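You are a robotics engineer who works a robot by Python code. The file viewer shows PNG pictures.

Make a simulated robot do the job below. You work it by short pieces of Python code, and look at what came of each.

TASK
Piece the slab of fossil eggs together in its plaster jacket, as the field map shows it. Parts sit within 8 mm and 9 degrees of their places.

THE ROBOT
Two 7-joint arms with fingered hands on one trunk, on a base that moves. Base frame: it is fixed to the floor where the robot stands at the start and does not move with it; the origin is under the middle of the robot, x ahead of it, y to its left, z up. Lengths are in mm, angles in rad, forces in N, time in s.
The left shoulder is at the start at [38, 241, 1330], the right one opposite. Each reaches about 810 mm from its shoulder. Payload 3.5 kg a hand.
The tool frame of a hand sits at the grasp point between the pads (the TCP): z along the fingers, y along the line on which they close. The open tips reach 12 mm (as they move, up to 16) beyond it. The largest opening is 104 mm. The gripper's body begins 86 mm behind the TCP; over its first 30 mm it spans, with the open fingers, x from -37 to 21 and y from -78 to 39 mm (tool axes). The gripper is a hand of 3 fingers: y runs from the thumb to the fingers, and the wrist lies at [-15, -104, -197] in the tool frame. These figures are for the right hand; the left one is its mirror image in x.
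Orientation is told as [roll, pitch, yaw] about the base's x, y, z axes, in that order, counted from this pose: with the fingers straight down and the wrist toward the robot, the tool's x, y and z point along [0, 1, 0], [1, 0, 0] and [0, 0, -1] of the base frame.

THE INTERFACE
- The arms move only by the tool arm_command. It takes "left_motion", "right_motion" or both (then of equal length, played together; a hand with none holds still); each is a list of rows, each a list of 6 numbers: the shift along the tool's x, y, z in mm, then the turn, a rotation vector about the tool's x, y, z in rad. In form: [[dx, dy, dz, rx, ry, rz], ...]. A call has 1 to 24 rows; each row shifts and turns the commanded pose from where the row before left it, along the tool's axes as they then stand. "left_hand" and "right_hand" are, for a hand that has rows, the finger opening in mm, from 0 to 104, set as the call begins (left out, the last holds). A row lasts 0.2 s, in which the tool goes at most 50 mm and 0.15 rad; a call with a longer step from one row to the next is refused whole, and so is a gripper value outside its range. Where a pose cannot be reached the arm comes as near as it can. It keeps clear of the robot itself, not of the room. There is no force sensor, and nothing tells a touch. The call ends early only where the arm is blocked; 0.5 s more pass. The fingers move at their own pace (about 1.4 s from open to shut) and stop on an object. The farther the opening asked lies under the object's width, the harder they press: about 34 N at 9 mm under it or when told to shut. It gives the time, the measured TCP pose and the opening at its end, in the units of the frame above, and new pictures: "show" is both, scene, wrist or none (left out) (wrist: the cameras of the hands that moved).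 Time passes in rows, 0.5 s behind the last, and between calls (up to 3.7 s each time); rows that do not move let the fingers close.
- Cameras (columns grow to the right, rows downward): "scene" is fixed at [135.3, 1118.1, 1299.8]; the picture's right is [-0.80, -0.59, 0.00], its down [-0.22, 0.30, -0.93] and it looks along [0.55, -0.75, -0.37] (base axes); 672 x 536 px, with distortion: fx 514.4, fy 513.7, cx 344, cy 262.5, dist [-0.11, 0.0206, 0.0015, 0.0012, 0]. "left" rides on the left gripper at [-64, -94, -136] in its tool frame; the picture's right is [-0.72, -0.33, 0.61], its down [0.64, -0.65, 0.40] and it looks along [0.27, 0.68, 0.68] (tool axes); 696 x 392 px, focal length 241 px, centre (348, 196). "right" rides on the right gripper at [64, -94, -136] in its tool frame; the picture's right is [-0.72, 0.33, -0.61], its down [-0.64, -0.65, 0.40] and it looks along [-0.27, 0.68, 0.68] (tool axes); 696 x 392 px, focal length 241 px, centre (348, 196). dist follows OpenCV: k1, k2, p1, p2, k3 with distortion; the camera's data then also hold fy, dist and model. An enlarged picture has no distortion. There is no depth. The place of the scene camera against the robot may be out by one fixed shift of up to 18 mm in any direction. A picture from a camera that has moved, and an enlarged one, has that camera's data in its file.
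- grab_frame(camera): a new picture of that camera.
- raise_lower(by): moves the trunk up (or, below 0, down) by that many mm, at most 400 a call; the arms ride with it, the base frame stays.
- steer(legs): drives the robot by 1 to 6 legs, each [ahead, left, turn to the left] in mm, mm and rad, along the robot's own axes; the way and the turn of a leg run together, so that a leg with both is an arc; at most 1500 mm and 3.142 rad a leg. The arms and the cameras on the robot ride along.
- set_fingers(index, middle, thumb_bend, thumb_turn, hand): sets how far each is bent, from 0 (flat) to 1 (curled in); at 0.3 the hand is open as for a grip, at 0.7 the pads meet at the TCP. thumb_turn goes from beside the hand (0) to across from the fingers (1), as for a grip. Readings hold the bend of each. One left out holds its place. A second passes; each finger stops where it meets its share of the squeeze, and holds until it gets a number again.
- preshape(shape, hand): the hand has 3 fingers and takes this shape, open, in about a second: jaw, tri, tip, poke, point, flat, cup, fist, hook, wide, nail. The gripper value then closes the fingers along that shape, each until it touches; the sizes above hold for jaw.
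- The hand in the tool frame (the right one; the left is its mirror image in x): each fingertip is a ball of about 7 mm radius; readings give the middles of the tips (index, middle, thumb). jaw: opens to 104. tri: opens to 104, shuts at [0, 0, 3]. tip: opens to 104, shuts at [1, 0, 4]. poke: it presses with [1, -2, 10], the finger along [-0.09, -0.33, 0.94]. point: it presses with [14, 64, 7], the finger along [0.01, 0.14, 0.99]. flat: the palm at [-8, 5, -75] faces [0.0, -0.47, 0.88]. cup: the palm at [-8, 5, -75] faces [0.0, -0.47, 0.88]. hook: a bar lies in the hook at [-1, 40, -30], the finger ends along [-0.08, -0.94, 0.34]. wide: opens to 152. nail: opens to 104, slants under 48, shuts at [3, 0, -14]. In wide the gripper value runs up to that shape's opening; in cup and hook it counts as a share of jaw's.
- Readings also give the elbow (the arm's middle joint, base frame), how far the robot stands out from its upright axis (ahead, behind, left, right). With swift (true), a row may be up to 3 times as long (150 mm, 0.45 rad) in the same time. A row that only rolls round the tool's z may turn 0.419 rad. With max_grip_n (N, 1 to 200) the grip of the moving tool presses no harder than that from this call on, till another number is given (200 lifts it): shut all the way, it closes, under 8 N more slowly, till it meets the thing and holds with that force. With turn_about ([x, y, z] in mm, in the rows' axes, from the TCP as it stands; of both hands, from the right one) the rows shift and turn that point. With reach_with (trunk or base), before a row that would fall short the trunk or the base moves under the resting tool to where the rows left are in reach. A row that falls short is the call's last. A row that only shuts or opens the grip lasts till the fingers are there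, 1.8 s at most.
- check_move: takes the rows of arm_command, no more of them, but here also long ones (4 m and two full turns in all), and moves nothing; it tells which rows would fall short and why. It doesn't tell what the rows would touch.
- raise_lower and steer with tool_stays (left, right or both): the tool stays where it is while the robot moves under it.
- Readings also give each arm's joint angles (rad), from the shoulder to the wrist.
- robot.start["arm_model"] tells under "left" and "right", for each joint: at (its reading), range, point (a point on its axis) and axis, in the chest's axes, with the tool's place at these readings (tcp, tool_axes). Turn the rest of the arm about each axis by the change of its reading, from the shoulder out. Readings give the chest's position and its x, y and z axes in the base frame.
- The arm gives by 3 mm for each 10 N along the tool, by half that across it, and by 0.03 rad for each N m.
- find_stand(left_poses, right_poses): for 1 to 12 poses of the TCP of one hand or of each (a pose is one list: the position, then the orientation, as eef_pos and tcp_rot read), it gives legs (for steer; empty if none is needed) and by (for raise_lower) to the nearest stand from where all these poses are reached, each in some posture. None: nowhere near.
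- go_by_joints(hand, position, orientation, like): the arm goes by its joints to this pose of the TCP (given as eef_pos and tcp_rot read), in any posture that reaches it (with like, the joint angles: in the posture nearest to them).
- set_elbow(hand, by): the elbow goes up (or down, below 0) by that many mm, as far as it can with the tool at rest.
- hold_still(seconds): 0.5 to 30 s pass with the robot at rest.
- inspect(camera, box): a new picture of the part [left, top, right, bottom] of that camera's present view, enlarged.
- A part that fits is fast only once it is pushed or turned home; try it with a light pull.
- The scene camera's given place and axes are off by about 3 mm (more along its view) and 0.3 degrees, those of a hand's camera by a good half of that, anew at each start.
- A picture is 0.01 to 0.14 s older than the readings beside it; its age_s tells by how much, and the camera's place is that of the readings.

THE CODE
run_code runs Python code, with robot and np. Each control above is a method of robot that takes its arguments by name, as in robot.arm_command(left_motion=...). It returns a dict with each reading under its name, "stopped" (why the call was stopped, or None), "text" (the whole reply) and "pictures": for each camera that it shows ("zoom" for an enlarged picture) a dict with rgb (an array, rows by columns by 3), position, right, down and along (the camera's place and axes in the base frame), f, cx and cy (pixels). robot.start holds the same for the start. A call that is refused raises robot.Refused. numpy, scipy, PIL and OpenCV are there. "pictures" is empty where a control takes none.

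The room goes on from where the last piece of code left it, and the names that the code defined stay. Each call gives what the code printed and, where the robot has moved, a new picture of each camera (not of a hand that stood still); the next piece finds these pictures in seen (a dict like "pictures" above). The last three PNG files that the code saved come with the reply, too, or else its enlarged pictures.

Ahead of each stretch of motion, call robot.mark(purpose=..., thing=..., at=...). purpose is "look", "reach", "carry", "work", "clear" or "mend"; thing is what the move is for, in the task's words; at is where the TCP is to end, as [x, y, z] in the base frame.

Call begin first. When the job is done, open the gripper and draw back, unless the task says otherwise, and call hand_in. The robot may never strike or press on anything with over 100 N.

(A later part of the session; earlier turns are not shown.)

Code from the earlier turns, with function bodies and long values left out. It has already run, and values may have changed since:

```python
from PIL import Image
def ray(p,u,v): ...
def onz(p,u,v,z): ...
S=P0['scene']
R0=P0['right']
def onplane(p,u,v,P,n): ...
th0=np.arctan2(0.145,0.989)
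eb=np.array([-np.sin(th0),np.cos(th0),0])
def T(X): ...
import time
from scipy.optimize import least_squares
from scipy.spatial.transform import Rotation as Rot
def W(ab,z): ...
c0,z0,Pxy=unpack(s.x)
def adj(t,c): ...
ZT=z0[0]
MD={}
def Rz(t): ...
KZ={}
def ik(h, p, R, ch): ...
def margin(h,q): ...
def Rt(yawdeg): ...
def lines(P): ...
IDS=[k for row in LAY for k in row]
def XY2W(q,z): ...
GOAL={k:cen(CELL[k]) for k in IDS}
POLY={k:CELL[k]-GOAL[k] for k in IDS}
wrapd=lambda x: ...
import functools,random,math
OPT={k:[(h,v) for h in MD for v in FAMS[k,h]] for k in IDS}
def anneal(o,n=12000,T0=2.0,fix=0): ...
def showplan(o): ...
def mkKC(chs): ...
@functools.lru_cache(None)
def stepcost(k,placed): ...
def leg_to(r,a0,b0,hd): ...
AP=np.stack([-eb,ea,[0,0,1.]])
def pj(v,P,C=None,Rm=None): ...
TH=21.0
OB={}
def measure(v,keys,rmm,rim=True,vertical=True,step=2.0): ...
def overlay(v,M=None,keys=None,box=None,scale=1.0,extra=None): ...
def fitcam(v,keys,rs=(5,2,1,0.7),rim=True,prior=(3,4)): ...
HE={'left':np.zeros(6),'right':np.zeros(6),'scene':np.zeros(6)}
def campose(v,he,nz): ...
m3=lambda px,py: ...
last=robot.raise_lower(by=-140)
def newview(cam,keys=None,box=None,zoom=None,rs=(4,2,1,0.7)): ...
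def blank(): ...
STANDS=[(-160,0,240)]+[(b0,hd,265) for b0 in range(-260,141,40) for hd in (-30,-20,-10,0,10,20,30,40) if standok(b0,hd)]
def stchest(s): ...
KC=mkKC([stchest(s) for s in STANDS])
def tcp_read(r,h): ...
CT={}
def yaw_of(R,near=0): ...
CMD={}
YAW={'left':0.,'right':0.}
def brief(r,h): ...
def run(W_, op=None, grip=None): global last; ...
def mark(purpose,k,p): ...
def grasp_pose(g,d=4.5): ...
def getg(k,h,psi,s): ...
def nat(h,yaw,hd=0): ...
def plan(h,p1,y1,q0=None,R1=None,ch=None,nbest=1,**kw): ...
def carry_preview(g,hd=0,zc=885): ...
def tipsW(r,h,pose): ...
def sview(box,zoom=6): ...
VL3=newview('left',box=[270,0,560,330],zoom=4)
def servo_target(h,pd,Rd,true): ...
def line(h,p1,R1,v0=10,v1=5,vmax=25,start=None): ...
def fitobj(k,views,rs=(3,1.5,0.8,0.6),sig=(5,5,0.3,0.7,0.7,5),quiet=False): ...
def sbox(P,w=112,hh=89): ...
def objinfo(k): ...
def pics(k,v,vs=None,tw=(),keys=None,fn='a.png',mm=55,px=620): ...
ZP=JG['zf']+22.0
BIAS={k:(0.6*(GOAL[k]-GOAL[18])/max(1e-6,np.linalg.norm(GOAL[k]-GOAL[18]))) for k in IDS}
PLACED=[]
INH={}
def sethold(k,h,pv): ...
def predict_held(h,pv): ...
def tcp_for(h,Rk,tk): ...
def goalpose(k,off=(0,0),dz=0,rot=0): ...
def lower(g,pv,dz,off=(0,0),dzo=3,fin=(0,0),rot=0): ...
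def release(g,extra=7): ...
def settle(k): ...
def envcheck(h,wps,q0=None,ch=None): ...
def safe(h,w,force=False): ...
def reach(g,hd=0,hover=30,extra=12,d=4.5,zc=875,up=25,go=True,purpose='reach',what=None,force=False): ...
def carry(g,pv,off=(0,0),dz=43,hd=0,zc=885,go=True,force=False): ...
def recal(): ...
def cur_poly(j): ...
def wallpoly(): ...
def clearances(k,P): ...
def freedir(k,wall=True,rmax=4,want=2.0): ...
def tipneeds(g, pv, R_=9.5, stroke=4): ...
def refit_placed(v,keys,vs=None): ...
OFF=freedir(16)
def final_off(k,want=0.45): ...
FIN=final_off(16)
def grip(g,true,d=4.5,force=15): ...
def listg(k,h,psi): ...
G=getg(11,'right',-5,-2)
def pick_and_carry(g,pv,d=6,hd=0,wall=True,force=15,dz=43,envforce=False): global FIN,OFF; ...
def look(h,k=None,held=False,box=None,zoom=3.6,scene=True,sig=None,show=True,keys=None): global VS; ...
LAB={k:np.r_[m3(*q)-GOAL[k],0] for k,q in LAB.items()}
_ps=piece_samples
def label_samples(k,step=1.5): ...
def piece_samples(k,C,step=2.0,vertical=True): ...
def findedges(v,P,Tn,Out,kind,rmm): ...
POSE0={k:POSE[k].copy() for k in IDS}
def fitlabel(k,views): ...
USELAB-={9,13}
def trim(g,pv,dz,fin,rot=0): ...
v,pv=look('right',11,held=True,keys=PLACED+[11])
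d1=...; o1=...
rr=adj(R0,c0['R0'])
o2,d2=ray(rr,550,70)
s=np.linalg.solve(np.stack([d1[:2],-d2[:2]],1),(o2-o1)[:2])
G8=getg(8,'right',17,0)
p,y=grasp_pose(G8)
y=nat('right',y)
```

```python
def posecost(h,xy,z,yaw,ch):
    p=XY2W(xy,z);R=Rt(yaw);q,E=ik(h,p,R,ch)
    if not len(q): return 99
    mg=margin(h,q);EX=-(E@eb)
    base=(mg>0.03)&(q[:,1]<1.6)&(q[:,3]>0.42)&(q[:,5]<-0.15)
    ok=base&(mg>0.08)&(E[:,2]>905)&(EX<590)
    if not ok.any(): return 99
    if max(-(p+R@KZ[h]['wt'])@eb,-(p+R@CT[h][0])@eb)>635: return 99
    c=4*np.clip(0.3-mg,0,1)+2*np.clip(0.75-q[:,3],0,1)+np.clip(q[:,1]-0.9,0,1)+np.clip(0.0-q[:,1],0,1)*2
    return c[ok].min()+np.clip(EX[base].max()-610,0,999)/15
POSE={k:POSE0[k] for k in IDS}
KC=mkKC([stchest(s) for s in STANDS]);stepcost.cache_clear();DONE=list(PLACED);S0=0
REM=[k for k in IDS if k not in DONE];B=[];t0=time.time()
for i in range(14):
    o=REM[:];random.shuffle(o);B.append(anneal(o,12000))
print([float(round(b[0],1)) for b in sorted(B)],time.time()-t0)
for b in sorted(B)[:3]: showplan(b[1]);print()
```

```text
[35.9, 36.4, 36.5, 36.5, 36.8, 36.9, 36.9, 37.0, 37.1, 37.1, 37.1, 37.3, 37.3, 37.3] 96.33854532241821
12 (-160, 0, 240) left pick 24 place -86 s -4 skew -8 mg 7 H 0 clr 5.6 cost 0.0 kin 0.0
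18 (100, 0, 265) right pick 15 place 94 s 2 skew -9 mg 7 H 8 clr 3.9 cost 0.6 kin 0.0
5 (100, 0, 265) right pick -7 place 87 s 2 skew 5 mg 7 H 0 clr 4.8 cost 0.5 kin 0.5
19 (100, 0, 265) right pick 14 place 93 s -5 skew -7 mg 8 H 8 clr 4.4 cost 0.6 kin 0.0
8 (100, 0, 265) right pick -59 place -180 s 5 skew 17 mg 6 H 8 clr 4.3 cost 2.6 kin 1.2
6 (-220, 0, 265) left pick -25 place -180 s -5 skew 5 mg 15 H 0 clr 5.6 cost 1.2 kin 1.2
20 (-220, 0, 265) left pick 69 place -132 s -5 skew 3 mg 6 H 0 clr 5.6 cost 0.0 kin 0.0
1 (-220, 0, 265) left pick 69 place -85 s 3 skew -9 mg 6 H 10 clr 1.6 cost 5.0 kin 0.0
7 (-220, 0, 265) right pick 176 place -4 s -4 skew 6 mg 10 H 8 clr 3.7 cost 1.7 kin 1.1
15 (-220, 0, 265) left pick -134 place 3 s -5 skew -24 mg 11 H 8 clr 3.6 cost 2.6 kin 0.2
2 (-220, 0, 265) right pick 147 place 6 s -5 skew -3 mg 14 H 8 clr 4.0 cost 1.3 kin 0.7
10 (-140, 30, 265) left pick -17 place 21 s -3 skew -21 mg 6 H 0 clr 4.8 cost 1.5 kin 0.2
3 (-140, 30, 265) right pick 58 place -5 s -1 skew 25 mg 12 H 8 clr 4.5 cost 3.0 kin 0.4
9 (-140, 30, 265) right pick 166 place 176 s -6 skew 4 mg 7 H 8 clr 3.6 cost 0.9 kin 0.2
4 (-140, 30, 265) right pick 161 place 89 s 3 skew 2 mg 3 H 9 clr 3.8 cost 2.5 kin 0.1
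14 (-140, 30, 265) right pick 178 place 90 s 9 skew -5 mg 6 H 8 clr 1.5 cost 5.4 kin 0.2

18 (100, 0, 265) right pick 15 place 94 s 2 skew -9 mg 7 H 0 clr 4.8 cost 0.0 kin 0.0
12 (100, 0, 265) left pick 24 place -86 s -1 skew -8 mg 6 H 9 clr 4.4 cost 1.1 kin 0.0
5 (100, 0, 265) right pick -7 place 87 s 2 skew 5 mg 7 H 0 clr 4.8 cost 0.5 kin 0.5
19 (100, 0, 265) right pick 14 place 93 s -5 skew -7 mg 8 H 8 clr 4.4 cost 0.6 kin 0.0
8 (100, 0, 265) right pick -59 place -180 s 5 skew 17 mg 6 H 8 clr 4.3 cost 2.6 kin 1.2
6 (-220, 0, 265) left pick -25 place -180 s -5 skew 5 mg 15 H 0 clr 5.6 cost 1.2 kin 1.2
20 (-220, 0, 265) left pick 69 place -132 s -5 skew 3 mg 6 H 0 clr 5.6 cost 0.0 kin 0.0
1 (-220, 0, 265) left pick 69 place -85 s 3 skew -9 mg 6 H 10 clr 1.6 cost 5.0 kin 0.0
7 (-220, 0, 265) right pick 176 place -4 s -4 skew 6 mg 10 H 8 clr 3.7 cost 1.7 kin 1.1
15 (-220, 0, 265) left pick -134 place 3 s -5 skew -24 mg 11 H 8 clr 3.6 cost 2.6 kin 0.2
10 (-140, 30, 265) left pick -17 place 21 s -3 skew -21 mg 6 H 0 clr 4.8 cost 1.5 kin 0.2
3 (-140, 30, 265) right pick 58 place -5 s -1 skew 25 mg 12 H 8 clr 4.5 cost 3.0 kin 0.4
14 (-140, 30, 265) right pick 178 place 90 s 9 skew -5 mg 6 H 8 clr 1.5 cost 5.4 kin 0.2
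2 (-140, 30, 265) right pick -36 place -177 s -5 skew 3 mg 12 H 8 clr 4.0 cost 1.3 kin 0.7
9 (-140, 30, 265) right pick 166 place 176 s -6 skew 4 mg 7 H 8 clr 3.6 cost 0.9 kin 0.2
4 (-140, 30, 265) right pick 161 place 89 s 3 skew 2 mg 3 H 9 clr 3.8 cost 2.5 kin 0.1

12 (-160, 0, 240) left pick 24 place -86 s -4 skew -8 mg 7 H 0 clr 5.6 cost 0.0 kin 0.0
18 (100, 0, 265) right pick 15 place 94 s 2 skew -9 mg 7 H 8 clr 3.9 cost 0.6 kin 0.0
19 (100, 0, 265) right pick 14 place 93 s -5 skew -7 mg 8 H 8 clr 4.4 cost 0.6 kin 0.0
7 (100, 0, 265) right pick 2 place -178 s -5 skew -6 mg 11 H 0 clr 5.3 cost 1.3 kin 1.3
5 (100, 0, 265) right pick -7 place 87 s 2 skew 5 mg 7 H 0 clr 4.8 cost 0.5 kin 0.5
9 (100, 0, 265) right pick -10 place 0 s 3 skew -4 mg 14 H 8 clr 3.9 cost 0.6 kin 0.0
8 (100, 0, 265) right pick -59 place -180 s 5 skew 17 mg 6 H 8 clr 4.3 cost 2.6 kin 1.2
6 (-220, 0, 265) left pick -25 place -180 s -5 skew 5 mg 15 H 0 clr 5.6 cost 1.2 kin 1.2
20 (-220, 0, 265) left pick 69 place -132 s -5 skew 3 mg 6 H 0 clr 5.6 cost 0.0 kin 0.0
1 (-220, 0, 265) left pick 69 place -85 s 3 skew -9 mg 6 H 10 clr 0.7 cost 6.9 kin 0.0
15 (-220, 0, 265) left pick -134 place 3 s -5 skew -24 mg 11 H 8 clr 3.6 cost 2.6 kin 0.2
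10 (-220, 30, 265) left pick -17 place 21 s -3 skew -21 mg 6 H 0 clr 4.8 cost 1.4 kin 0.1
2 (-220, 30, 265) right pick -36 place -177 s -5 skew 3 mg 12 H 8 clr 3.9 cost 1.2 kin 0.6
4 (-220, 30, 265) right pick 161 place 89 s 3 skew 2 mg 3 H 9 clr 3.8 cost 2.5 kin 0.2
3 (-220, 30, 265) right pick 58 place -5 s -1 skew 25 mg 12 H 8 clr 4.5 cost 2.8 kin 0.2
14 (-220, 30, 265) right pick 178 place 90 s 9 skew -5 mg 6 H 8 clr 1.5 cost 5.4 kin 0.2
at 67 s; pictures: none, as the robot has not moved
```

```python
def park(h,p,yaw,what,op=None,zc=None,up=25,force=False):
    p=np.array(p,float);w,q=plan(h,p,yaw,zc=zc or max(875,min(p[2],900)),up=up,down=5,v1=16)
    if not safe(h,w,force): return False
    mark('clear',what,p);run({h:w},op={h:op} if op else None);return True
park('right',[340,680,900],15,11)
G=getg(12,'left',-86,-3);listg(12,'left',-86)
v,pv=look('left',12,scene=False,sig=(1,1,0.2,0.2,0.2,1));fitlabel(12,[v]);fitlabel(19,[v]);fitlabel(18,[v])
vr=newview('right',box=[0,0,420,392],zoom=3.6);refit_placed(vr,PLACED,sview([390,225,510,300]))
```

```text
plan right: cost 3.6 margin 0.17 bump 0,0 lead 0 rows 8 q end [2.1, 0.8, -2.4, 2.3, 0.61, -0.89, 1.66] elbow [ 606.4  523.6 1252.7] maxX 606
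  env RISK n 8/8 elbow X 427..641 zmin 1057 wrist/cam X 71..382 Ymax 583 minmargin 0.21 qend [1.47, 1.0, -1.66, 2.3, 0.67, -1.17, 1.23]
   s -8 mg 2.8 skew -8 w 54.3 H {} dist 14.5 M {}
   s -6 mg 4.8 skew -8 w 54.0 H {} dist 12.9 M {}
   s -4 mg 6.8 skew -8 w 53.7 H {} dist 11.3 M {}
   s -2 mg 6.7 skew -8 w 53.4 H {} dist 9.8 M {}
   s 0 mg 4.7 skew -8 w 53.2 H {} dist 8.4 M {}
   s 2 mg 2.7 skew -8 w 52.9 H {16: 4} dist 6.9 M {}
left corr [ -1.3   1.2  -0.8  -1.  -12.6  -3.6] 112 0.067
  tcp [-227.31, 828.43, 837.1] yaw 23.34 tilt [ 0.4 -0.8] vis-read [-1.3  1.5 -1.2] vis-cmd [-1.5  1.9 -1.2]
  fit 12: d [0.74, -0.41, -0.1, 0.04, -0.14, 0.08] sd [0.15, 0.14, 0.19, 0.19, 0.19, 0.29] n [(95, 162)] med 0.07
   12: pos [-227.45, 824.06, 808.74] rot 109.30 tilt [-0.14, -0.04]
   tips under top [23.8 24.4 25.5]  to goal [-303.08, 226.44, -14.25]
   label 12 [16.92, -8.28] 33 0.02
   label 19 [-14.59, 11.31] 38 0.05
   label 18 [-13.32, -1.7] 25 0.02
right corr [-1.7 -1.  -1.5  0.6 -1.7 -2.5] 440 0.08
   13: off nominal [0.17, 0.31] rot 0.61 moved [0.07, -0.1, 0.06] sd [0.06, 0.12, 0.22] n 157 med 0.03
   17: off nominal [-0.34, -0.65] rot -0.52 moved [0.0, 0.07, 0.01] sd [0.07, 0.07, 0.2] n 245 med 0.08
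   16: off nominal [-0.4, -0.76] rot -0.41 moved [0.08, 0.01, -0.06] sd [0.06, 0.05, 0.23] n 285 med 0.08
   11: off nominal [-0.57, 0.31] rot 0.10 moved [-0.17, -0.6, 0.5] sd [0.09, 0.18, 0.54] n 66 med 0.08
at 67 s; pictures: scene, a.png
```

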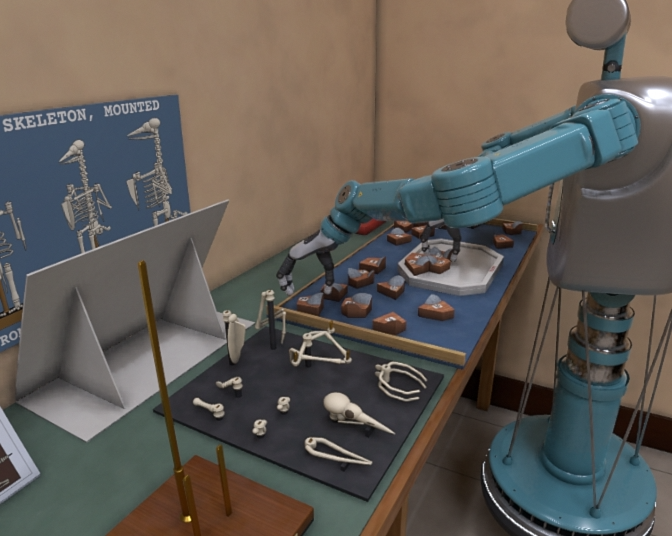

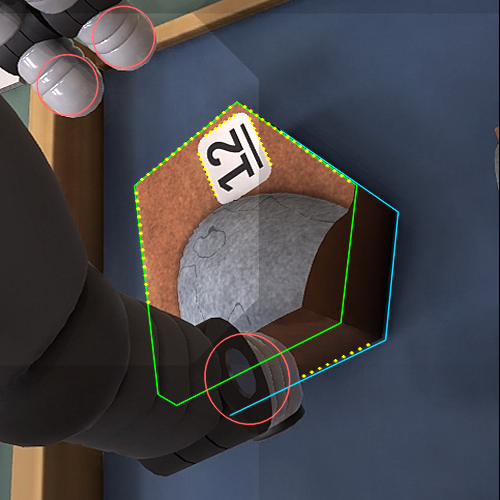

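```python
_fc=fitcam
def fitcam(v,keys,rs=(5,2,1,0.7),rim=True,prior=(1.5,0.8)): return _fc(v,keys,rs,rim,prior)
if park('right',[255,765,895],15,11):
    v,pv=look('left',12,scene=False,sig=(1,1,0.2,0.2,0.2,1))
    G=getg(12,'left',-86,-4);v,pv=pick_and_carry(G,pv)
```

```text
plan right: cost 2.7 margin 0.27 bump 0,0 lead 0 rows 7 q end [1.38, 0.62, -1.49, 1.89, 0.71, -1.23, 1.11] elbow [ 553.4  557.9 1105.6] maxX 553
  env ok n 7/7 elbow X 427..554 zmin 1057 wrist/cam X 71..297 Ymax 668 minmargin 0.26 qend [1.47, 0.62, -1.6, 1.89, 0.74, -1.17, 1.17]
t 69.0 right read [253.6 765.3 896. ] yaw 14.8 tilt [-0.2  0.1] cmd [255. 765. 895.] 15.0 open 55.0 tips [[6.4, 34.2, 3.7], [-10.7, 34.5, 3.4], [0.4, -35.1, 2.9]] q [1.47, 0.62, -1.6, 1.88, 0.74, -1.17, 1.18] elbow [ 554.   563.7 1125.6] chest z 1191.2 stopped None
left corr [ 0.7  1.1 -1.4  0.1 -0.3 -2.1] 110 0.053
  tcp [-227.16, 828.34, 837.87] yaw 23.43 tilt [ 0.1 -0.2] vis-read [-0.9  1.5 -0.4] vis-cmd [-1.4  1.9 -0.5]
  fit 12: d [-0.61, 0.51, -0.02, -0.03, 0.04, -0.2] sd [0.14, 0.13, 0.18, 0.19, 0.18, 0.25] n [(108, 162)] med 0.03
   12: pos [-228.05, 824.58, 808.72] rot 109.10 tilt [-0.1, -0.01]
   tips under top [24.7 25.5 26.1]  to goal [-303.69, 226.95, -14.27]
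t 70.1 left read [-224.8  825.3  806.6] yaw 23.4 tilt [-0.2  0.2] cmd [-223.3  825.1  807.2] 23.7 open 64.3 tips [[-6.1, 40.3, 4.4], [11.5, 40.0, 3.6], [0.0, -39.6, 3.1]] q [1.21, 0.95, -1.45, 1.46, 0.66, -0.96, 1.25] elbow [-305.   484.5 1094. ] chest z 1191.2 stopped None
t 71.9 left read [-224.8  825.2  806.4] yaw 23.4 tilt [-0.2  0.1] cmd [-223.3  825.1  807.2] 23.7 open 47.7 tips [[-5.9, 31.4, 4.0], [11.3, 31.1, 4.4], [-0.3, -31.9, 2.6]] q [1.21, 0.95, -1.45, 1.46, 0.66, -0.95, 1.25] elbow [-305.   484.5 1094. ] chest z 1191.2 stopped None
left corr [ 1.3  1.1 -0.7  0.1 -0.2 -0.2] 107 0.04
  tcp [-224.85, 827.03, 806.27] yaw 23.35 tilt [-0.3  0.1] vis-read [-0.1  1.8 -0.1] vis-cmd [-1.5  2.  -0.9]
  fit 12: d [0.44, -0.27, 0.16, -0.24, -0.11, 0.53] sd [0.1, 0.1, 0.13, 0.34, 0.34, 0.26] n [(77, 161), (111, 182)] med 0.04
   12: pos [-227.62, 824.3, 808.88] rot 109.63 tilt [-0.21, 0.22]
   tips under top [-6.3 -6.6 -5.5]  to goal [-303.25, 226.68, -14.11]
  at goal {16: -0.15, 'wall': 44.11} offset [-1.6 -1.9] clr 2.09
  final offset [-0.2 -0.6] {16: 0.48}
  tip needs [{}, {}, {}]
 plan left: cost 5.7 margin 0.32 bump 30,0 lead 0 rows 19 q end [1.35, 0.87, -1.64, 2.17, 1.33, -0.78, -0.24] elbow [-290.5  508.9 1110.4] maxX -291
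  env ok n 19/19 elbow X -334..-291 zmin 1099 wrist/cam X -195..-16 Ymax 764 minmargin 0.32 qend [1.35, 0.87, -1.64, 2.17, 1.33, -0.78, -0.24]
t 76.1 left read [ 75.3 589.5 863.1] yaw -86.4 tilt [-0.6  0.1] cmd [ 76.7 590.8 864. ] -86.3 open 47.6 tips [[-5.9, 31.4, 4.0], [11.3, 31.1, 4.4], [-0.3, -31.9, 2.6]] q [1.36, 0.87, -1.65, 2.17, 1.33, -0.77, -0.25] elbow [-293.8  508.8 1110.4] chest z 1191.8 stopped None
left corr [-0.4 -0.2  0.2 -0.2  0.1  0.8] 719 0.077
  tcp [75.1, 590.93, 863.66] yaw -86.41 tilt [-0.7  0. ] vis-read [-0.2  1.4  0.6] vis-cmd [-1.6  0.1 -0.4]
  fit 12: d [1.27, 0.39, -1.11, -0.6, -0.73, 0.01] sd [0.33, 0.12, 0.21, 0.47, 0.6, 0.54] n [(61, 161), (86, 134)] med 0.04
   12: pos [74.73, 594.85, 865.14] rot -0.12 tilt [-0.86, 0.78]
   tips under top [-5.7 -5.8 -4.1]  to goal [-0.91, -2.78, 42.15]
at 76 s; pictures: scene, right, left, a.png
```

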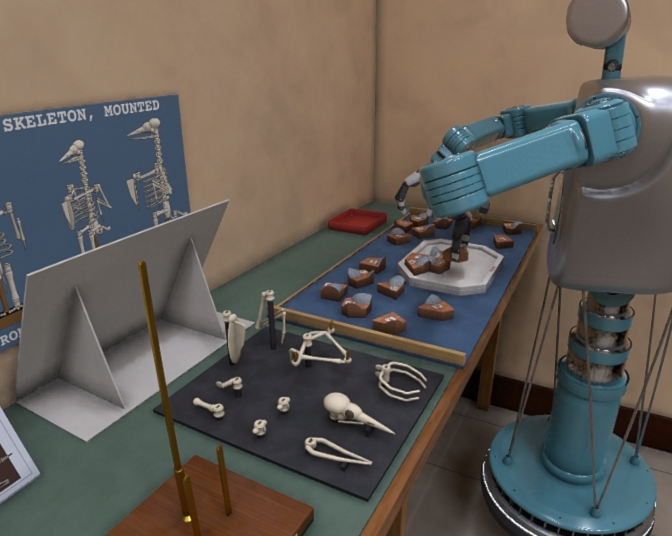

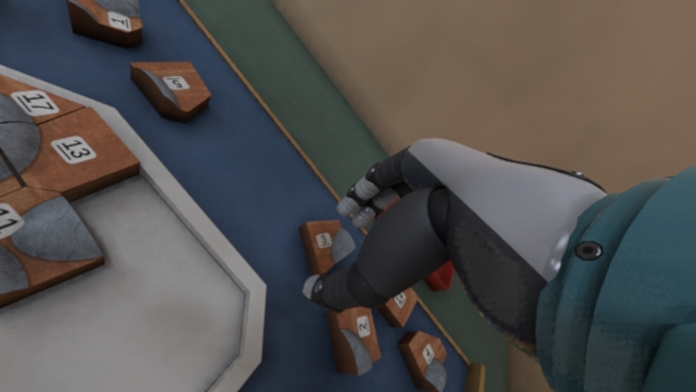

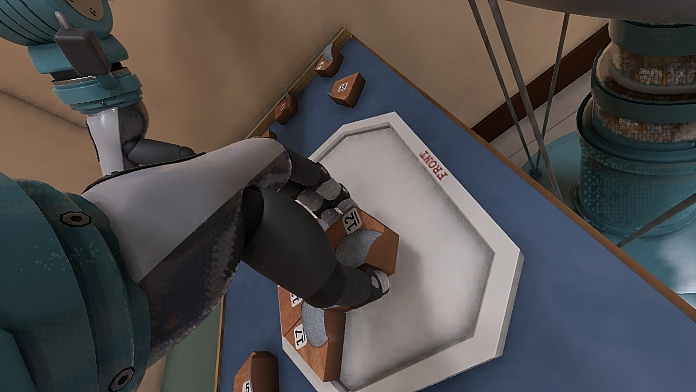

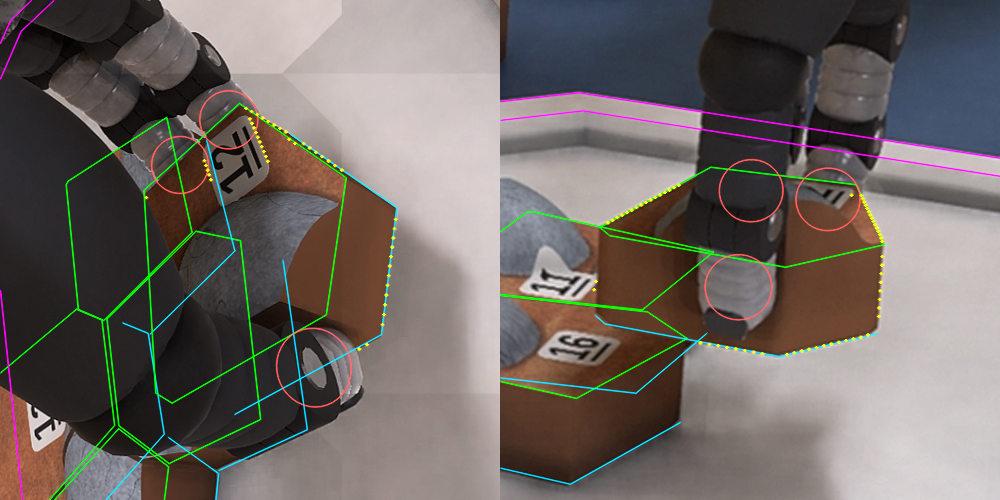

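```python
def testfit(k,views,sig):
    R0_,t0_=OB[k];Ms=[(v,m) for v in views for m in measure(v,[k],0.8,False,True,1.5)];n_,d_=lines(POLY[k]);sig=np.array(sig,float)
    def f(x):
        R=Rot.from_rotvec(np.radians(x[3:6])).as_matrix()@R0_;t=t0_+x[:3];r=[]
        for v,m in Ms:
            N=np.where((m['kind']<2)[:,None],n_[np.minimum(m['e'],len(n_)-1)],0.);L=m['L']+np.c_[N*x[6],-x[7]*(m['kind']==1)];s=m['kind']!=2
            r.append((((pj(v,L@R.T+t)[0]-m['q'])*m['n']).sum(1)*m['dep']/v['f']*(0.5 if v['cam']=='scene' else 1))[s])
        return np.r_[np.concatenate(r),x/sig*0.15]
    s=least_squares(f,np.zeros(8),loss='soft_l1',f_scale=0.15);return np.round(s.x,2).tolist()
print('12 free',testfit(12,[v,VS],[3,3,3,2,2,3,1,1]))
for k in (13,17,16): print(k,testfit(k,[vr],[1,1,0.02,0.02,0.02,2,1,1]))
for k in (20,10,1,5,19,18): print(k,testfit(k,[v,vr,VL3],[1,1,0.02,0.02,0.02,2,1,1]))
```

```text
12 free [0.63, 0.45, -0.88, -0.2, 0.97, 0.48, 0.62, -0.64]
13 [-0.13, 0.68, -0.0, 0.01, 0.01, -0.28, 0.14, 0.0]
17 [-0.05, -0.11, -0.0, -0.0, 0.0, -0.04, -0.06, -0.92]
16 [-0.05, 0.04, -0.0, 0.0, -0.0, -0.17, -0.07, 0.0]
20 [-0.02, 0.16, -0.06, 0.19, 0.0, 0.11, -0.14, 0.51]
10 [0.02, -0.05, -0.0, 0.01, -0.0, 0.04, -0.03, -0.71]
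1 [0.03, -0.02, 0.01, 0.01, -0.0, -0.15, 0.03, 0.62]
5 [-0.02, -0.07, 0.06, 0.09, -0.0, -0.01, -0.03, 0.41]
19 [0.55, -0.39, -0.0, -0.0, 0.0, -0.09, -0.5, 0.5]
18 [0.03, -0.12, -0.0, -0.0, -0.0, 0.16, -0.0, 0.39]
at 76 s; pictures: none, as the robot has not moved
```

```python
TH0=TH
def piece_samples(k,C,step=2.0,vertical=True):
    S_=_ps(k,C,step,vertical)
    if len(S_): S_[S_[:,9]==1,2]=-20.1 if OB[k][1][2]>ZT+5 else -21.0
    return np.vstack([S_,label_samples(k,step*0.7)]) if k in USELAB else S_
o=INH['left']
R,t=pv[1]@o[1],pv[0]+pv[1]@o[2];OB[12]=(R,t-[1.27,0.39,-1.11])
fitobj(12,[v,VS],sig=(2.5,2.5,0.5,2,2,5));print(objinfo(12),OB[12][1]-np.r_[GOAL[12]+BIAS[12],ZP])
OB[12]=(R,t-[1.27,0.39,-1.11]);fitobj(12,[v],sig=(2.5,2.5,0.1,2,2,5));print(objinfo(12))
Ms=measure(VS,[12],1.5,False,True);m=Ms[0];R,t=OB[12];e=((pj(VS,m['L']@R.T+t)[0]-m['q'])*m['n']).sum(1)*m['dep']/VS['f']
print([(int(kd),int(ee),round(float(np.median(e[(m['kind']==kd)&(m['e']==ee)])),2)) for kd,ee in sorted(set(zip(m['kind'],m['e'])))])
vs2=dict(VS);print(_fc(vs2,PLACED,(1.5,0.8),True,(3,0.1)))
```

```text
fit 12: d [0.43, 0.23, -0.87, 0.1, -0.84, -0.22] sd [0.23, 0.11, 0.19, 0.4, 0.65, 0.38] n [(64, 162), (83, 140)] med 0.05
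12: pos [73.89, 594.69, 865.38] rot -0.33 tilt [-1.7, 0.69] [-1.7 -2.9 42.4]
  fit 12: d [0.82, -0.48, 0.0, -0.66, 0.55, 1.18] sd [0.24, 0.12, 0.1, 1.05, 1.25, 0.51] n [(62, 161)] med 0.07
12: pos [74.28, 593.98, 866.25] rot 1.07 tilt [-0.33, 1.42]
[(0, 1, 0.01), (0, 5, 1.19), (1, 4, -1.18), (2, 2, -1.16), (2, 5, 1.28), (5, 23, -0.01)]
(array([ 0.2, -0. ,  2.7, -0.5,  1.7,  0. ]), 574, np.float64(0.07858437691965531))
at 76 s; pictures: none, as the robot has not moved
```

```python
OB[12]=(pv[1]@o[1],pv[0]+pv[1]@o[2]);fitobj(12,[v,VS],sig=(1,1,0.5,1,1,3));print(objinfo(12));sethold(12,'left',pv)
lower(G,pv,0.8,off=OFF,fin=FIN)
v,pv=look('left',12,held=True,keys=PLACED+[12],sig=(2,2,0.6,1,1,4));print(clearances(12,cur_poly(12)))
```

```text
fit 12: d [-0.34, -0.11, -0.08, 0.27, -0.59, 0.15] sd [0.35, 0.13, 0.21, 0.47, 0.57, 0.53] n [(58, 161), (86, 137)] med 0.07
12: pos [74.39, 594.74, 865.06] rot 0.03 tilt [-1.46, 0.51]
t 77.5 left read [ 75.5 592.7 822.3] yaw -86.4 tilt [0.7 0.7] cmd [ 77.7 593.1 822.7] -86.3 open 47.6 tips [[-5.9, 31.4, 4.0], [11.3, 31.1, 4.4], [-0.3, -31.9, 2.6]] q [1.28, 0.83, -1.69, 2.09, 1.24, -0.73, -0.26] elbow [-280.5  511.  1092.5] chest z 1191.8 stopped None
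left corr [-1.2 -0.6 -1.4  1.1  0.5  1.1] 705 0.077
  tcp [76.22, 594.4, 822.39] yaw -86.43 tilt [0.6 0.9] vis-read [0.7 1.7 0.1] vis-cmd [-1.5  1.3 -0.3]
  fit 12: d [0.64, -0.16, -0.52, -0.23, -0.01, 1.14] sd [0.31, 0.13, 0.25, 0.51, 0.53, 0.39] n [(68, 161), (69, 140)] med 0.08
   12: pos [76.18, 598.02, 823.34] rot 1.15 tilt [-0.15, -0.08]
   tips under top [-5.4 -5.6 -3.2]  to goal [0.55, 0.39, 0.36]
{16: np.float64(-1.0917808218891878), 'wall': np.float64(44.421571651775366)}
at 78 s; pictures: scene, left, a.png
```

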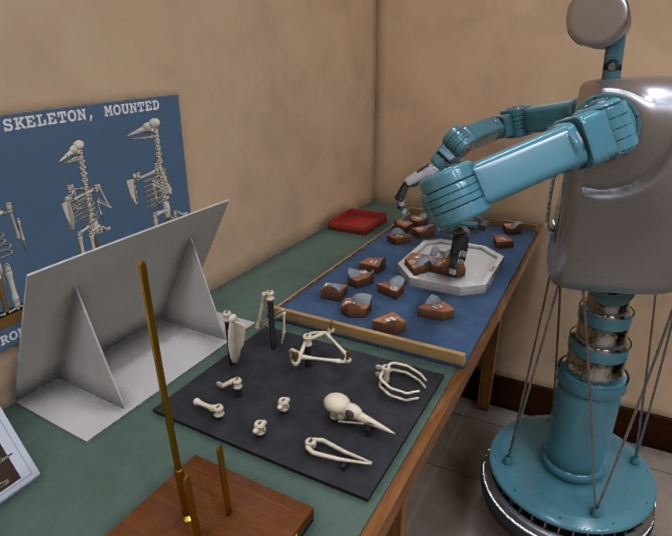

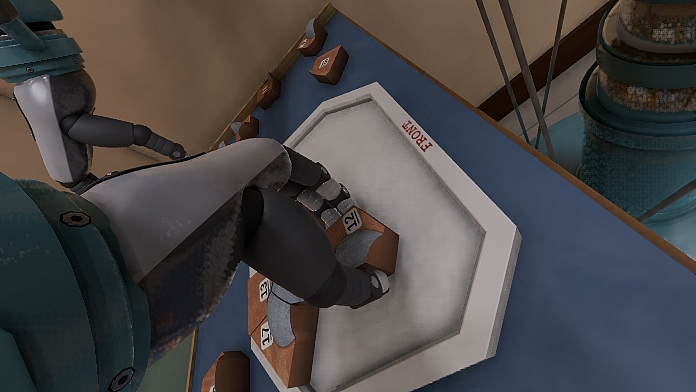

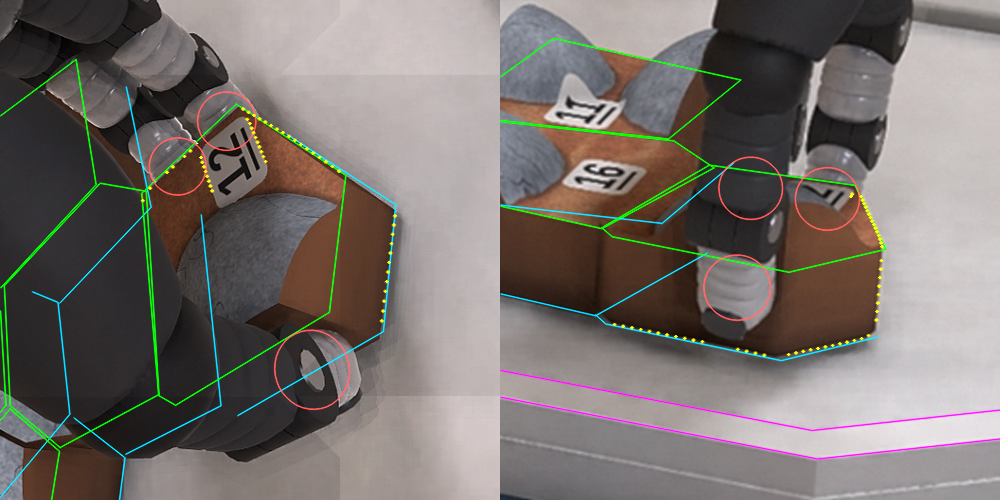

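```python
release(G);settle(12)
if park('left',[-170,640,955],-25,12,zc=900):
    vs=sview([390,225,510,300]);vl=newview('left',keys=[j for j in IDS if j not in PLACED],box=[300,0,696,392],zoom=3.6);refit_placed(vl,PLACED,vs)
    Image.fromarray(overlay(vs,keys=PLACED,scale=1.2)).save('a.png')
```

```text
t 78.7 left read [ 75.6 592.7 822.5] yaw -86.4 tilt [0.6 0.9] cmd [ 77.7 593.1 822.7] -86.3 open 59.2 tips [[-5.3, 36.6, 4.7], [10.8, 37.1, 4.6], [-0.7, -37.3, 2.7]] q [1.28, 0.83, -1.69, 2.09, 1.23, -0.73, -0.26] elbow [-280.5  511.  1092.5] chest z 1191.9 stopped None
 plan left: cost 4.6 margin 0.18 bump 30,0 lead 0.7 rows 12 q end [0.5, 1.67, -0.56, 2.31, 1.27, -0.75, 0.38] elbow [-380.6  325.2 1211.5] maxX -282
  env ok n 12/12 elbow X -382..-282 zmin 1097 wrist/cam X -228..-12 Ymax 599 minmargin 0.18 qend [1.23, 1.62, -1.25, 2.31, 1.27, -0.82, 0.35]
t 81.6 left read [-170.1  639.1  955.6] yaw -25.0 tilt [-0.2 -0.2] cmd [-170.  640.  955.] -25.0 open 59.5 tips [[-5.3, 36.6, 4.7], [10.8, 37.1, 4.6], [-0.7, -37.3, 2.7]] q [1.41, 1.63, -1.42, 2.31, 1.28, -0.82, 0.33] elbow [-379.2  320.2 1187.9] chest z 1191.6 stopped None
left corr [-0.2 -0.6 -0.9 -1.8  1.3 -3.5] 819 0.071
   13: off nominal [0.23, 0.35] rot 0.51 moved [0.06, 0.04, -0.11] sd [0.1, 0.08, 0.24] n 125 med 0.02
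   17: off nominal [-0.37, -0.61] rot -0.64 moved [-0.03, 0.04, -0.12] sd [0.08, 0.07, 0.16] n 214 med 0.05
   16: off nominal [-0.15, -0.5] rot -0.59 moved [0.25, 0.26, -0.19] sd [0.09, 0.07, 0.45] n 141 med 0.04
   11: off nominal [-0.38, 0.34] rot -0.13 moved [0.2, 0.03, -0.23] sd [0.12, 0.06, 0.22] n 102 med 0.03
   12: off nominal [-2.08, 0.2] rot 0.11 moved [-2.03, -0.15, -1.03] sd [0.08, 0.04, 0.14] n 181 med 0.03
at 82 s; pictures: scene, left, a.png
```

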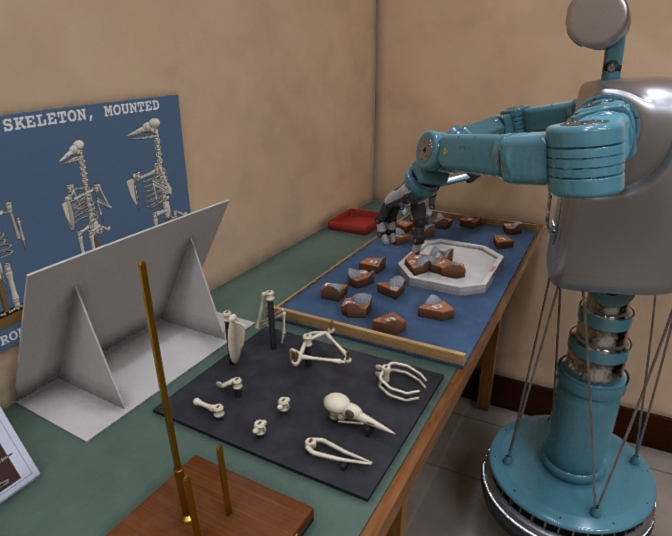

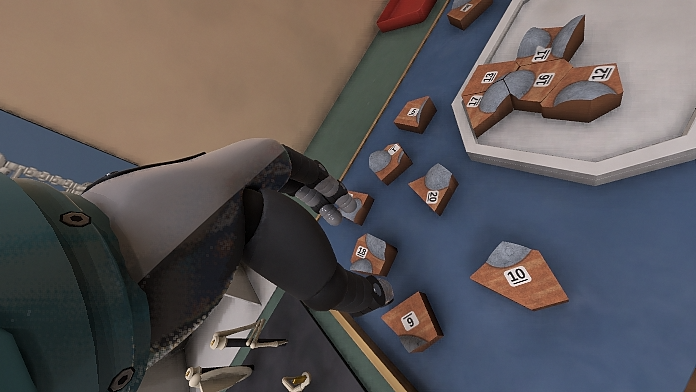

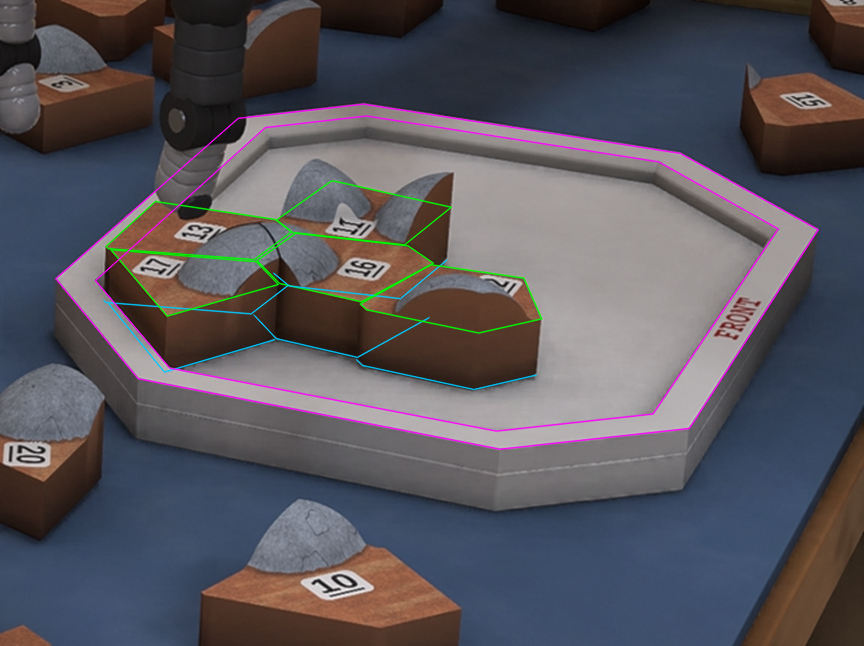

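```python
Sx=adj(S,np.zeros(6));vv=dict(nom=(S['position'],np.stack([S['right'],S['down'],S['along']],1)));C_,R_=campose(vv,HE['scene'],np.zeros(6));Sx.update(position=AP.T@C_,right=(AP.T@R_)[:,0],down=(AP.T@R_)[:,1],along=(AP.T@R_)[:,2])
def post(base,top_):
    B_=onz(Sx,*base,788);n=np.r_[(B_-Sx['position'])[:2],0];n/=np.linalg.norm(n);return np.round(AP@onplane(Sx,*top_,B_,n))
for n,b,t in (('humerus',(274,349),(268,291)),('scapula',(231,363),(226,311)),('pelvis',(308,366),(308,333)),('pin',(331,352),(331,323)),('ribs',(385,392),(385,362)),('skull',(345,428),(338,393)),('rod',(188,520),(141,262))): print(n,post(b,t))
def goto(b0,hd,a0,k,h):
    global last
    x,y,h0=last['robot x, y, heading'];leg=leg_to(last,a0,b0,hd);print(leg)
    Pt=W((a0,b0),0);Rr=Rz(np.array(leg[2]));pe=Pt+Rr@(AP.T@CMD[h][0]-[x,y,0]);mark('reach',k,AP@pe)
    before={hh:tcp_read(last,hh) for hh in MD};last=robot.steer(legs=[leg]);x2,y2,h2=last['robot x, y, heading']
    print('stopped',last['stopped'],'at',T(np.array([x2,y2,0])),np.degrees(h2-th0),'stands out',last['stands out'])
    for hh in MD:
        p,R=tcp_read(last,hh);dy=wrapd(yaw_of(R)-yaw_of(before[hh][1]));Rd=Rz(np.array(np.radians(dy)))
        CMD[hh]=(p+Rd@(CMD[hh][0]-before[hh][0]),Rd@CMD[hh][1]);YAW[hh]+=dy;brief(last,hh)
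```

```text
humerus [-401.  805.  910.]
scapula [-475.  842.  894.]
pelvis [-417.  713.  856.]
pin [-357.  700.  850.]
ribs [-426.  563.  846.]
skull [-539.  587.  852.]
rod [-775.  666. 1125.]
at 82 s; pictures: none, as the robot has not moved
```

```python
goto(100,0,265,18,'right');listg(18,'right',94)
G=getg(18,'right',94,2);carry_preview(G);blank()
```

```text
[26.658910027186433, 261.30679517916184, -0.004424410771348197]
stopped None at [263.8 101.    0. ] -0.14757039256110382 stands out [597.0, 240.0, 609.0, 451.0]
t 83.7 left read [-430.6  665.2  955.7] yaw -25.3 tilt [-0.1 -0.1] cmd [-430.5  666.1  955.1] -25.3 open 59.5 tips [[-5.3, 36.6, 4.7], [10.8, 37.1, 4.6], [-0.7, -37.3, 2.7]] q [1.41, 1.63, -1.42, 2.31, 1.28, -0.82, 0.34] elbow [-640.6  345.  1188.5] chest z 1191.1 stopped None
t 83.7 right read [ -6.  790.2 894.9] yaw 14.6 tilt [0.1 0.2] cmd [ -5.7 789.2 896.2] 14.9 open 55.0 tips [[6.4, 34.2, 3.7], [-10.7, 34.5, 3.4], [0.4, -35.1, 2.9]] q [1.47, 0.62, -1.6, 1.89, 0.74, -1.17, 1.18] elbow [ 295.4  587.9 1126.7] chest z 1191.1 stopped None
   s -2 mg 2.7 skew -9 w 57.5 H {16: 6, 12: 8} dist 0.0 M {}
   s 0 mg 4.7 skew -9 w 57.2 H {16: 4, 12: 8} dist 0.0 M {}
   s 2 mg 6.7 skew -9 w 56.9 H {12: 8} dist 0.0 M {}
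   s 4 mg 7.0 skew -9 w 56.6 H {12: 8} dist 0.0 M {}
   s 6 mg 5.0 skew -9 w 56.3 H {12: 8} dist 0.0 M {}
   s 8 mg 3.0 skew -9 w 56.0 H {12: 8} dist 0.0 M {}
 plan right: cost 2.8 margin 0.41 bump 0,0 lead 0 rows 9 q end [1.34, 0.01, -1.78, 1.53, 0.54, -1.26, 1.51] elbow [ 117.4  613.6 1074.1] maxX 287
 plan right: cost 6.8 margin 0.33 bump 60,50 lead 0 rows 16 q end [0.18, 0.75, -0.19, 2.06, 1.37, -1.56, -1.09] elbow [343.9 371.  965. ] maxX 353
pick [-194.1  731.9  808.3] 14.7 place [133.  600.1 822.5] 94.4 9 every row is in reach
at 84 s; pictures: scene, right, left
```

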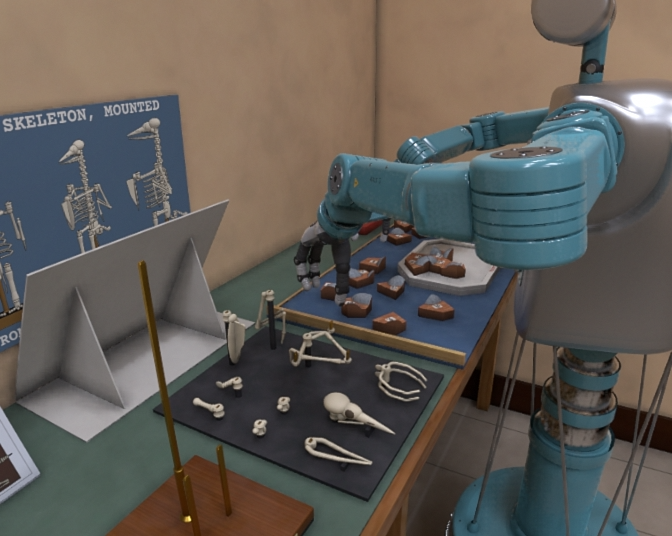

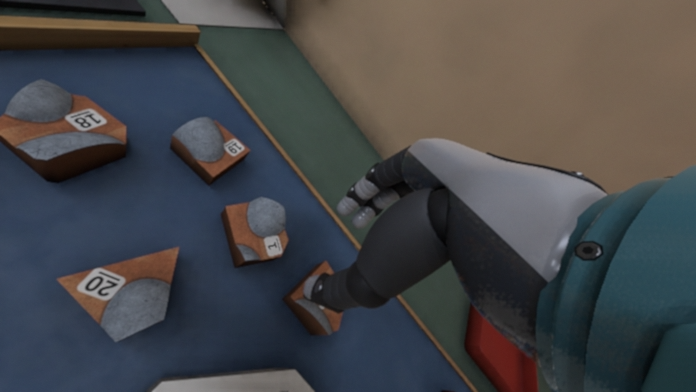

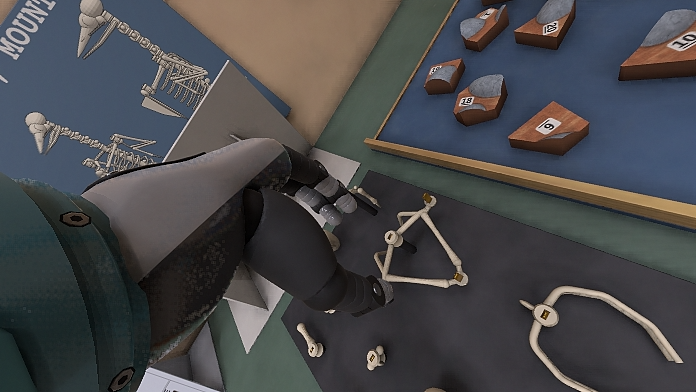

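```python
G=getg(18,'right',94,3)
if reach(G):
    v,pv=look('right',18,scene=False,sig=(1,1,0.2,0.2,0.2,1),show=False);fitlabel(18,[v])
    v,pv=pick_and_carry(G,pv,d=4.5,force=18)
```

```text
plan right: cost 2.5 margin 0.42 bump 0,0 lead 0 rows 8 q end [1.39, 0.02, -1.74, 1.58, 0.59, -1.32, 1.5] elbow [ 120.2  619.5 1089.1] maxX 287
  env ok n 8/8 elbow X 122..287 zmin 1077 wrist/cam X -232..27 Ymax 690 minmargin 0.43 qend [1.34, 0.03, -1.69, 1.58, 0.56, -1.34, 1.45]
t 85.8 right read [-195.8  733.8  837.6] yaw 14.6 tilt [0.1 0.2] cmd [-195.1  731.7  838.3] 14.7 open 70.7 tips [[5.9, 41.3, 4.1], [-10.9, 40.4, 4.6], [0.3, -41.8, 2.7]] q [1.34, 0.03, -1.68, 1.58, 0.56, -1.34, 1.45] elbow [ 122.4  614.1 1071.7] chest z 1190.6 stopped None
right corr [ 0.5  0.2 -0.6  0.4 -0.8 -1. ] 192 0.044
  tcp [-195.98, 735.27, 835.91] yaw 14.56 tilt [0.1 0.2] vis-read [-0.2  1.5 -1.7] vis-cmd [-0.9  3.6 -2.4]
  fit 18: d [0.16, 0.11, -0.14, -0.02, -0.07, 0.32] sd [0.07, 0.13, 0.17, 0.16, 0.18, 0.32] n [(140, 146)] med 0.05
   18: pos [-192.05, 732.78, 808.7] rot -79.42 tilt [-0.07, 0.02]
   tips under top [23.1 22.6 24.5]  to goal [-324.61, 130.66, -14.29]
   label 18 [-13.29, -1.76] 33 0.02
t 86.7 right read [-194.7  731.3  809.3] yaw 14.7 tilt [-0.1  0.2] cmd [-194.   728.2  810.6] 15.1 open 70.7 tips [[5.9, 41.3, 4.1], [-10.9, 40.4, 4.6], [0.3, -41.8, 2.7]] q [1.29, 0.02, -1.71, 1.53, 0.5, -1.29, 1.46] elbow [ 117.6  607.1 1061.8] chest z 1190.6 stopped None
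t 89.1 right read [-193.9  731.6  810.7] yaw 14.5 tilt [-0.1  0.2] cmd [-194.   728.2  810.6] 15.1 open 49.6 tips [[5.6, 31.2, 4.5], [-10.9, 31.2, 3.6], [0.0, -34.8, 2.6]] q [1.29, 0.03, -1.71, 1.53, 0.5, -1.29, 1.46] elbow [ 117.6  608.1 1060.1] chest z 1190.6 stopped None
right corr [-0.9  0.1 -1.7  0.3  0.4  1.9] 124 0.03
  tcp [-194.83, 732.84, 808.15] yaw 14.60 tilt [-0.   0.3] vis-read [-0.9  1.3 -2.5] vis-cmd [-0.8  4.6 -2.5]
  fit 18: d [1.35, -0.26, 0.4, 0.12, 0.17, 0.59] sd [0.09, 0.17, 0.21, 0.27, 0.44, 0.37] n [(112, 143), (80, 149)] med 0.08
   18: pos [-190.7, 732.52, 809.1] rot -78.83 tilt [0.1, -0.11]
   tips under top [-5.5 -4.6 -3.5]  to goal [-323.26, 130.4, -13.88]
  at goal {16: 0.35, 11: 0.9, 12: 2.68, 'wall': 48.37} offset [ 0.7 -1.9] clr 2.12
  final offset [ 0.2 -0. ] {16: 0.5, 11: 0.89, 12: 2.87}
  tip needs [{12: 15.0}, {12: 14.1}, {}]
 plan right: cost 6.3 margin 0.19 bump 60,50 lead 0 rows 16 q end [0.19, 0.61, -0.01, 2.18, 1.35, -1.8, -0.99] elbow [315.6 375.9 942.6] maxX 318
  env ok n 16/16 elbow X 122..428 zmin 1065 wrist/cam X -231..236 Ymax 642 minmargin 0.29 qend [1.52, 1.31, -1.82, 2.18, 1.84, -0.82, -1.01]
t 92.8 right read [131.4 594.7 864.6] yaw 92.9 tilt [-0.1  0.1] cmd [132.7 593.  866.8] 93.4 open 49.3 tips [[5.2, 29.9, 4.2], [-10.9, 31.2, 3.6], [0.0, -34.8, 2.6]] q [1.61, 1.3, -1.93, 2.17, 1.86, -0.78, -1.02] elbow [ 423.6  438.  1169.5] chest z 1191.4 stopped None
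right corr [ 1.3  2.1  0.4 -2.6  0.7 -0.6] 586 0.114
  tcp [131.06, 596.04, 864.59] yaw 92.85 tilt [-0.1  0.1] vis-read [-0.3  1.3 -0. ] vis-cmd [-1.7  3.  -2.2]
  fit 18: d [0.29, 0.15, -0.03, -0.72, -0.28, 0.05] sd [0.22, 0.16, 0.35, 0.72, 0.68, 0.48] n [(64, 143), (19, 124)] med 0.03
   18: pos [132.5, 600.15, 865.52] rot -0.53 tilt [-0.13, 0.7]
   tips under top [-5.1 -4.4 -3.7]  to goal [-0.06, -1.96, 42.54]
at 93 s; pictures: scene, right, a.png
```

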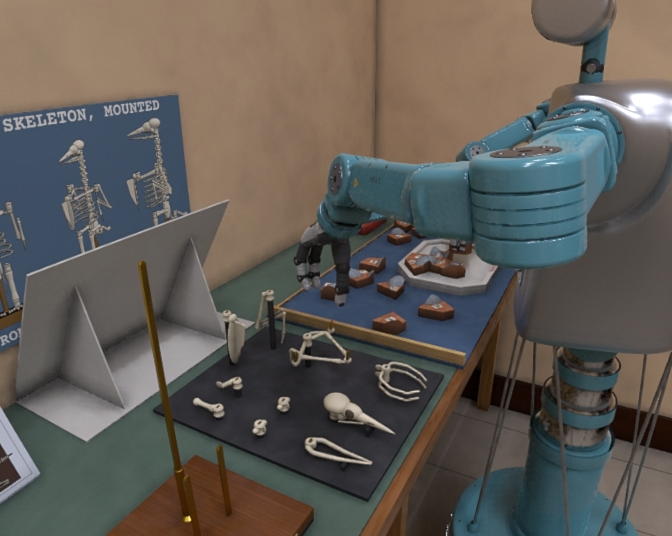

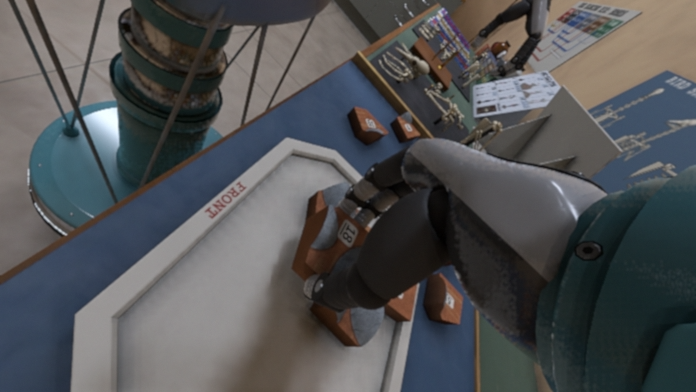

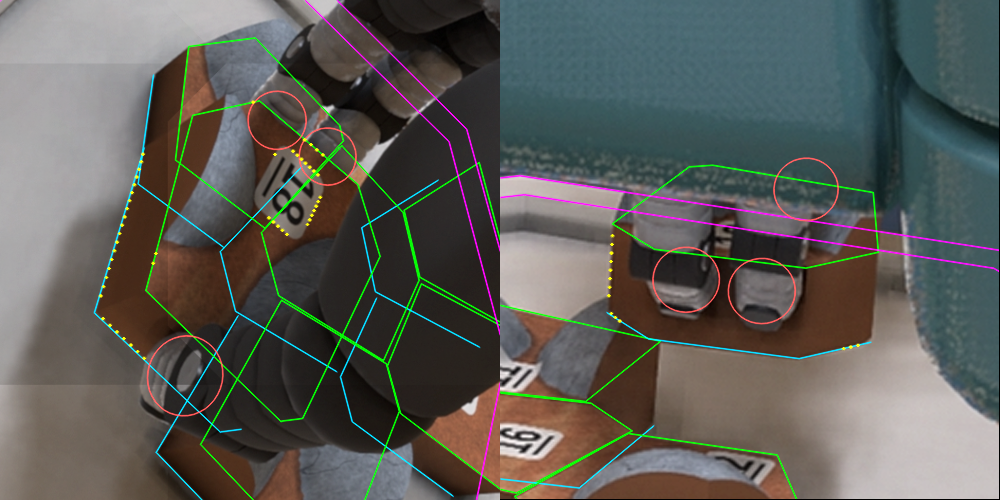

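```python
lower(G,pv,14.0,off=OFF,fin=FIN)
v,pv=look('right',18,held=True,keys=PLACED+[18],sig=(1,1,0.4,1,1,4));print(clearances(18,cur_poly(18)));print(tipsW(last,'right',pv)[:,2]-ZP)
```

```text
t 94.1 right read [133.2 596.1 836.2] yaw 93.4 tilt [-0.3 -0.3] cmd [133.  595.  838.2] 94.0 open 49.3 tips [[5.2, 29.9, 4.2], [-10.9, 31.2, 3.6], [0.0, -34.8, 2.6]] q [1.53, 1.26, -1.95, 2.11, 1.85, -0.71, -1.09] elbow [ 419.7  446.7 1159.6] chest z 1191.4 stopped None
right corr [-0.4  2.1 -1.  -2.3  1.3 -1.7] 521 0.114
  tcp [131.59, 598.13, 834.57] yaw 93.36 tilt [-0.3 -0.2] vis-read [-1.6  2.  -1.6] vis-cmd [-1.4  3.1 -3.6]
  fit 18: d [-0.06, 0.04, -0.09, 0.16, -0.15, -0.12] sd [0.19, 0.13, 0.26, 0.51, 0.47, 0.38] n [(90, 143), (16, 90)] med 0.03
   18: pos [132.94, 602.29, 835.44] rot -0.15 tilt [-0.05, 0.15]
   tips under top [-4.9 -4.2 -3.7]  to goal [0.38, 0.18, 12.45]
{16: np.float64(0.5346746244452447), 11: np.float64(0.7451408752909856), 12: np.float64(3.0257211101656196), 'wall': np.float64(48.57507901793201)}
[7.5 8.2 8.8]
at 94 s; pictures: scene, right, a.png
```

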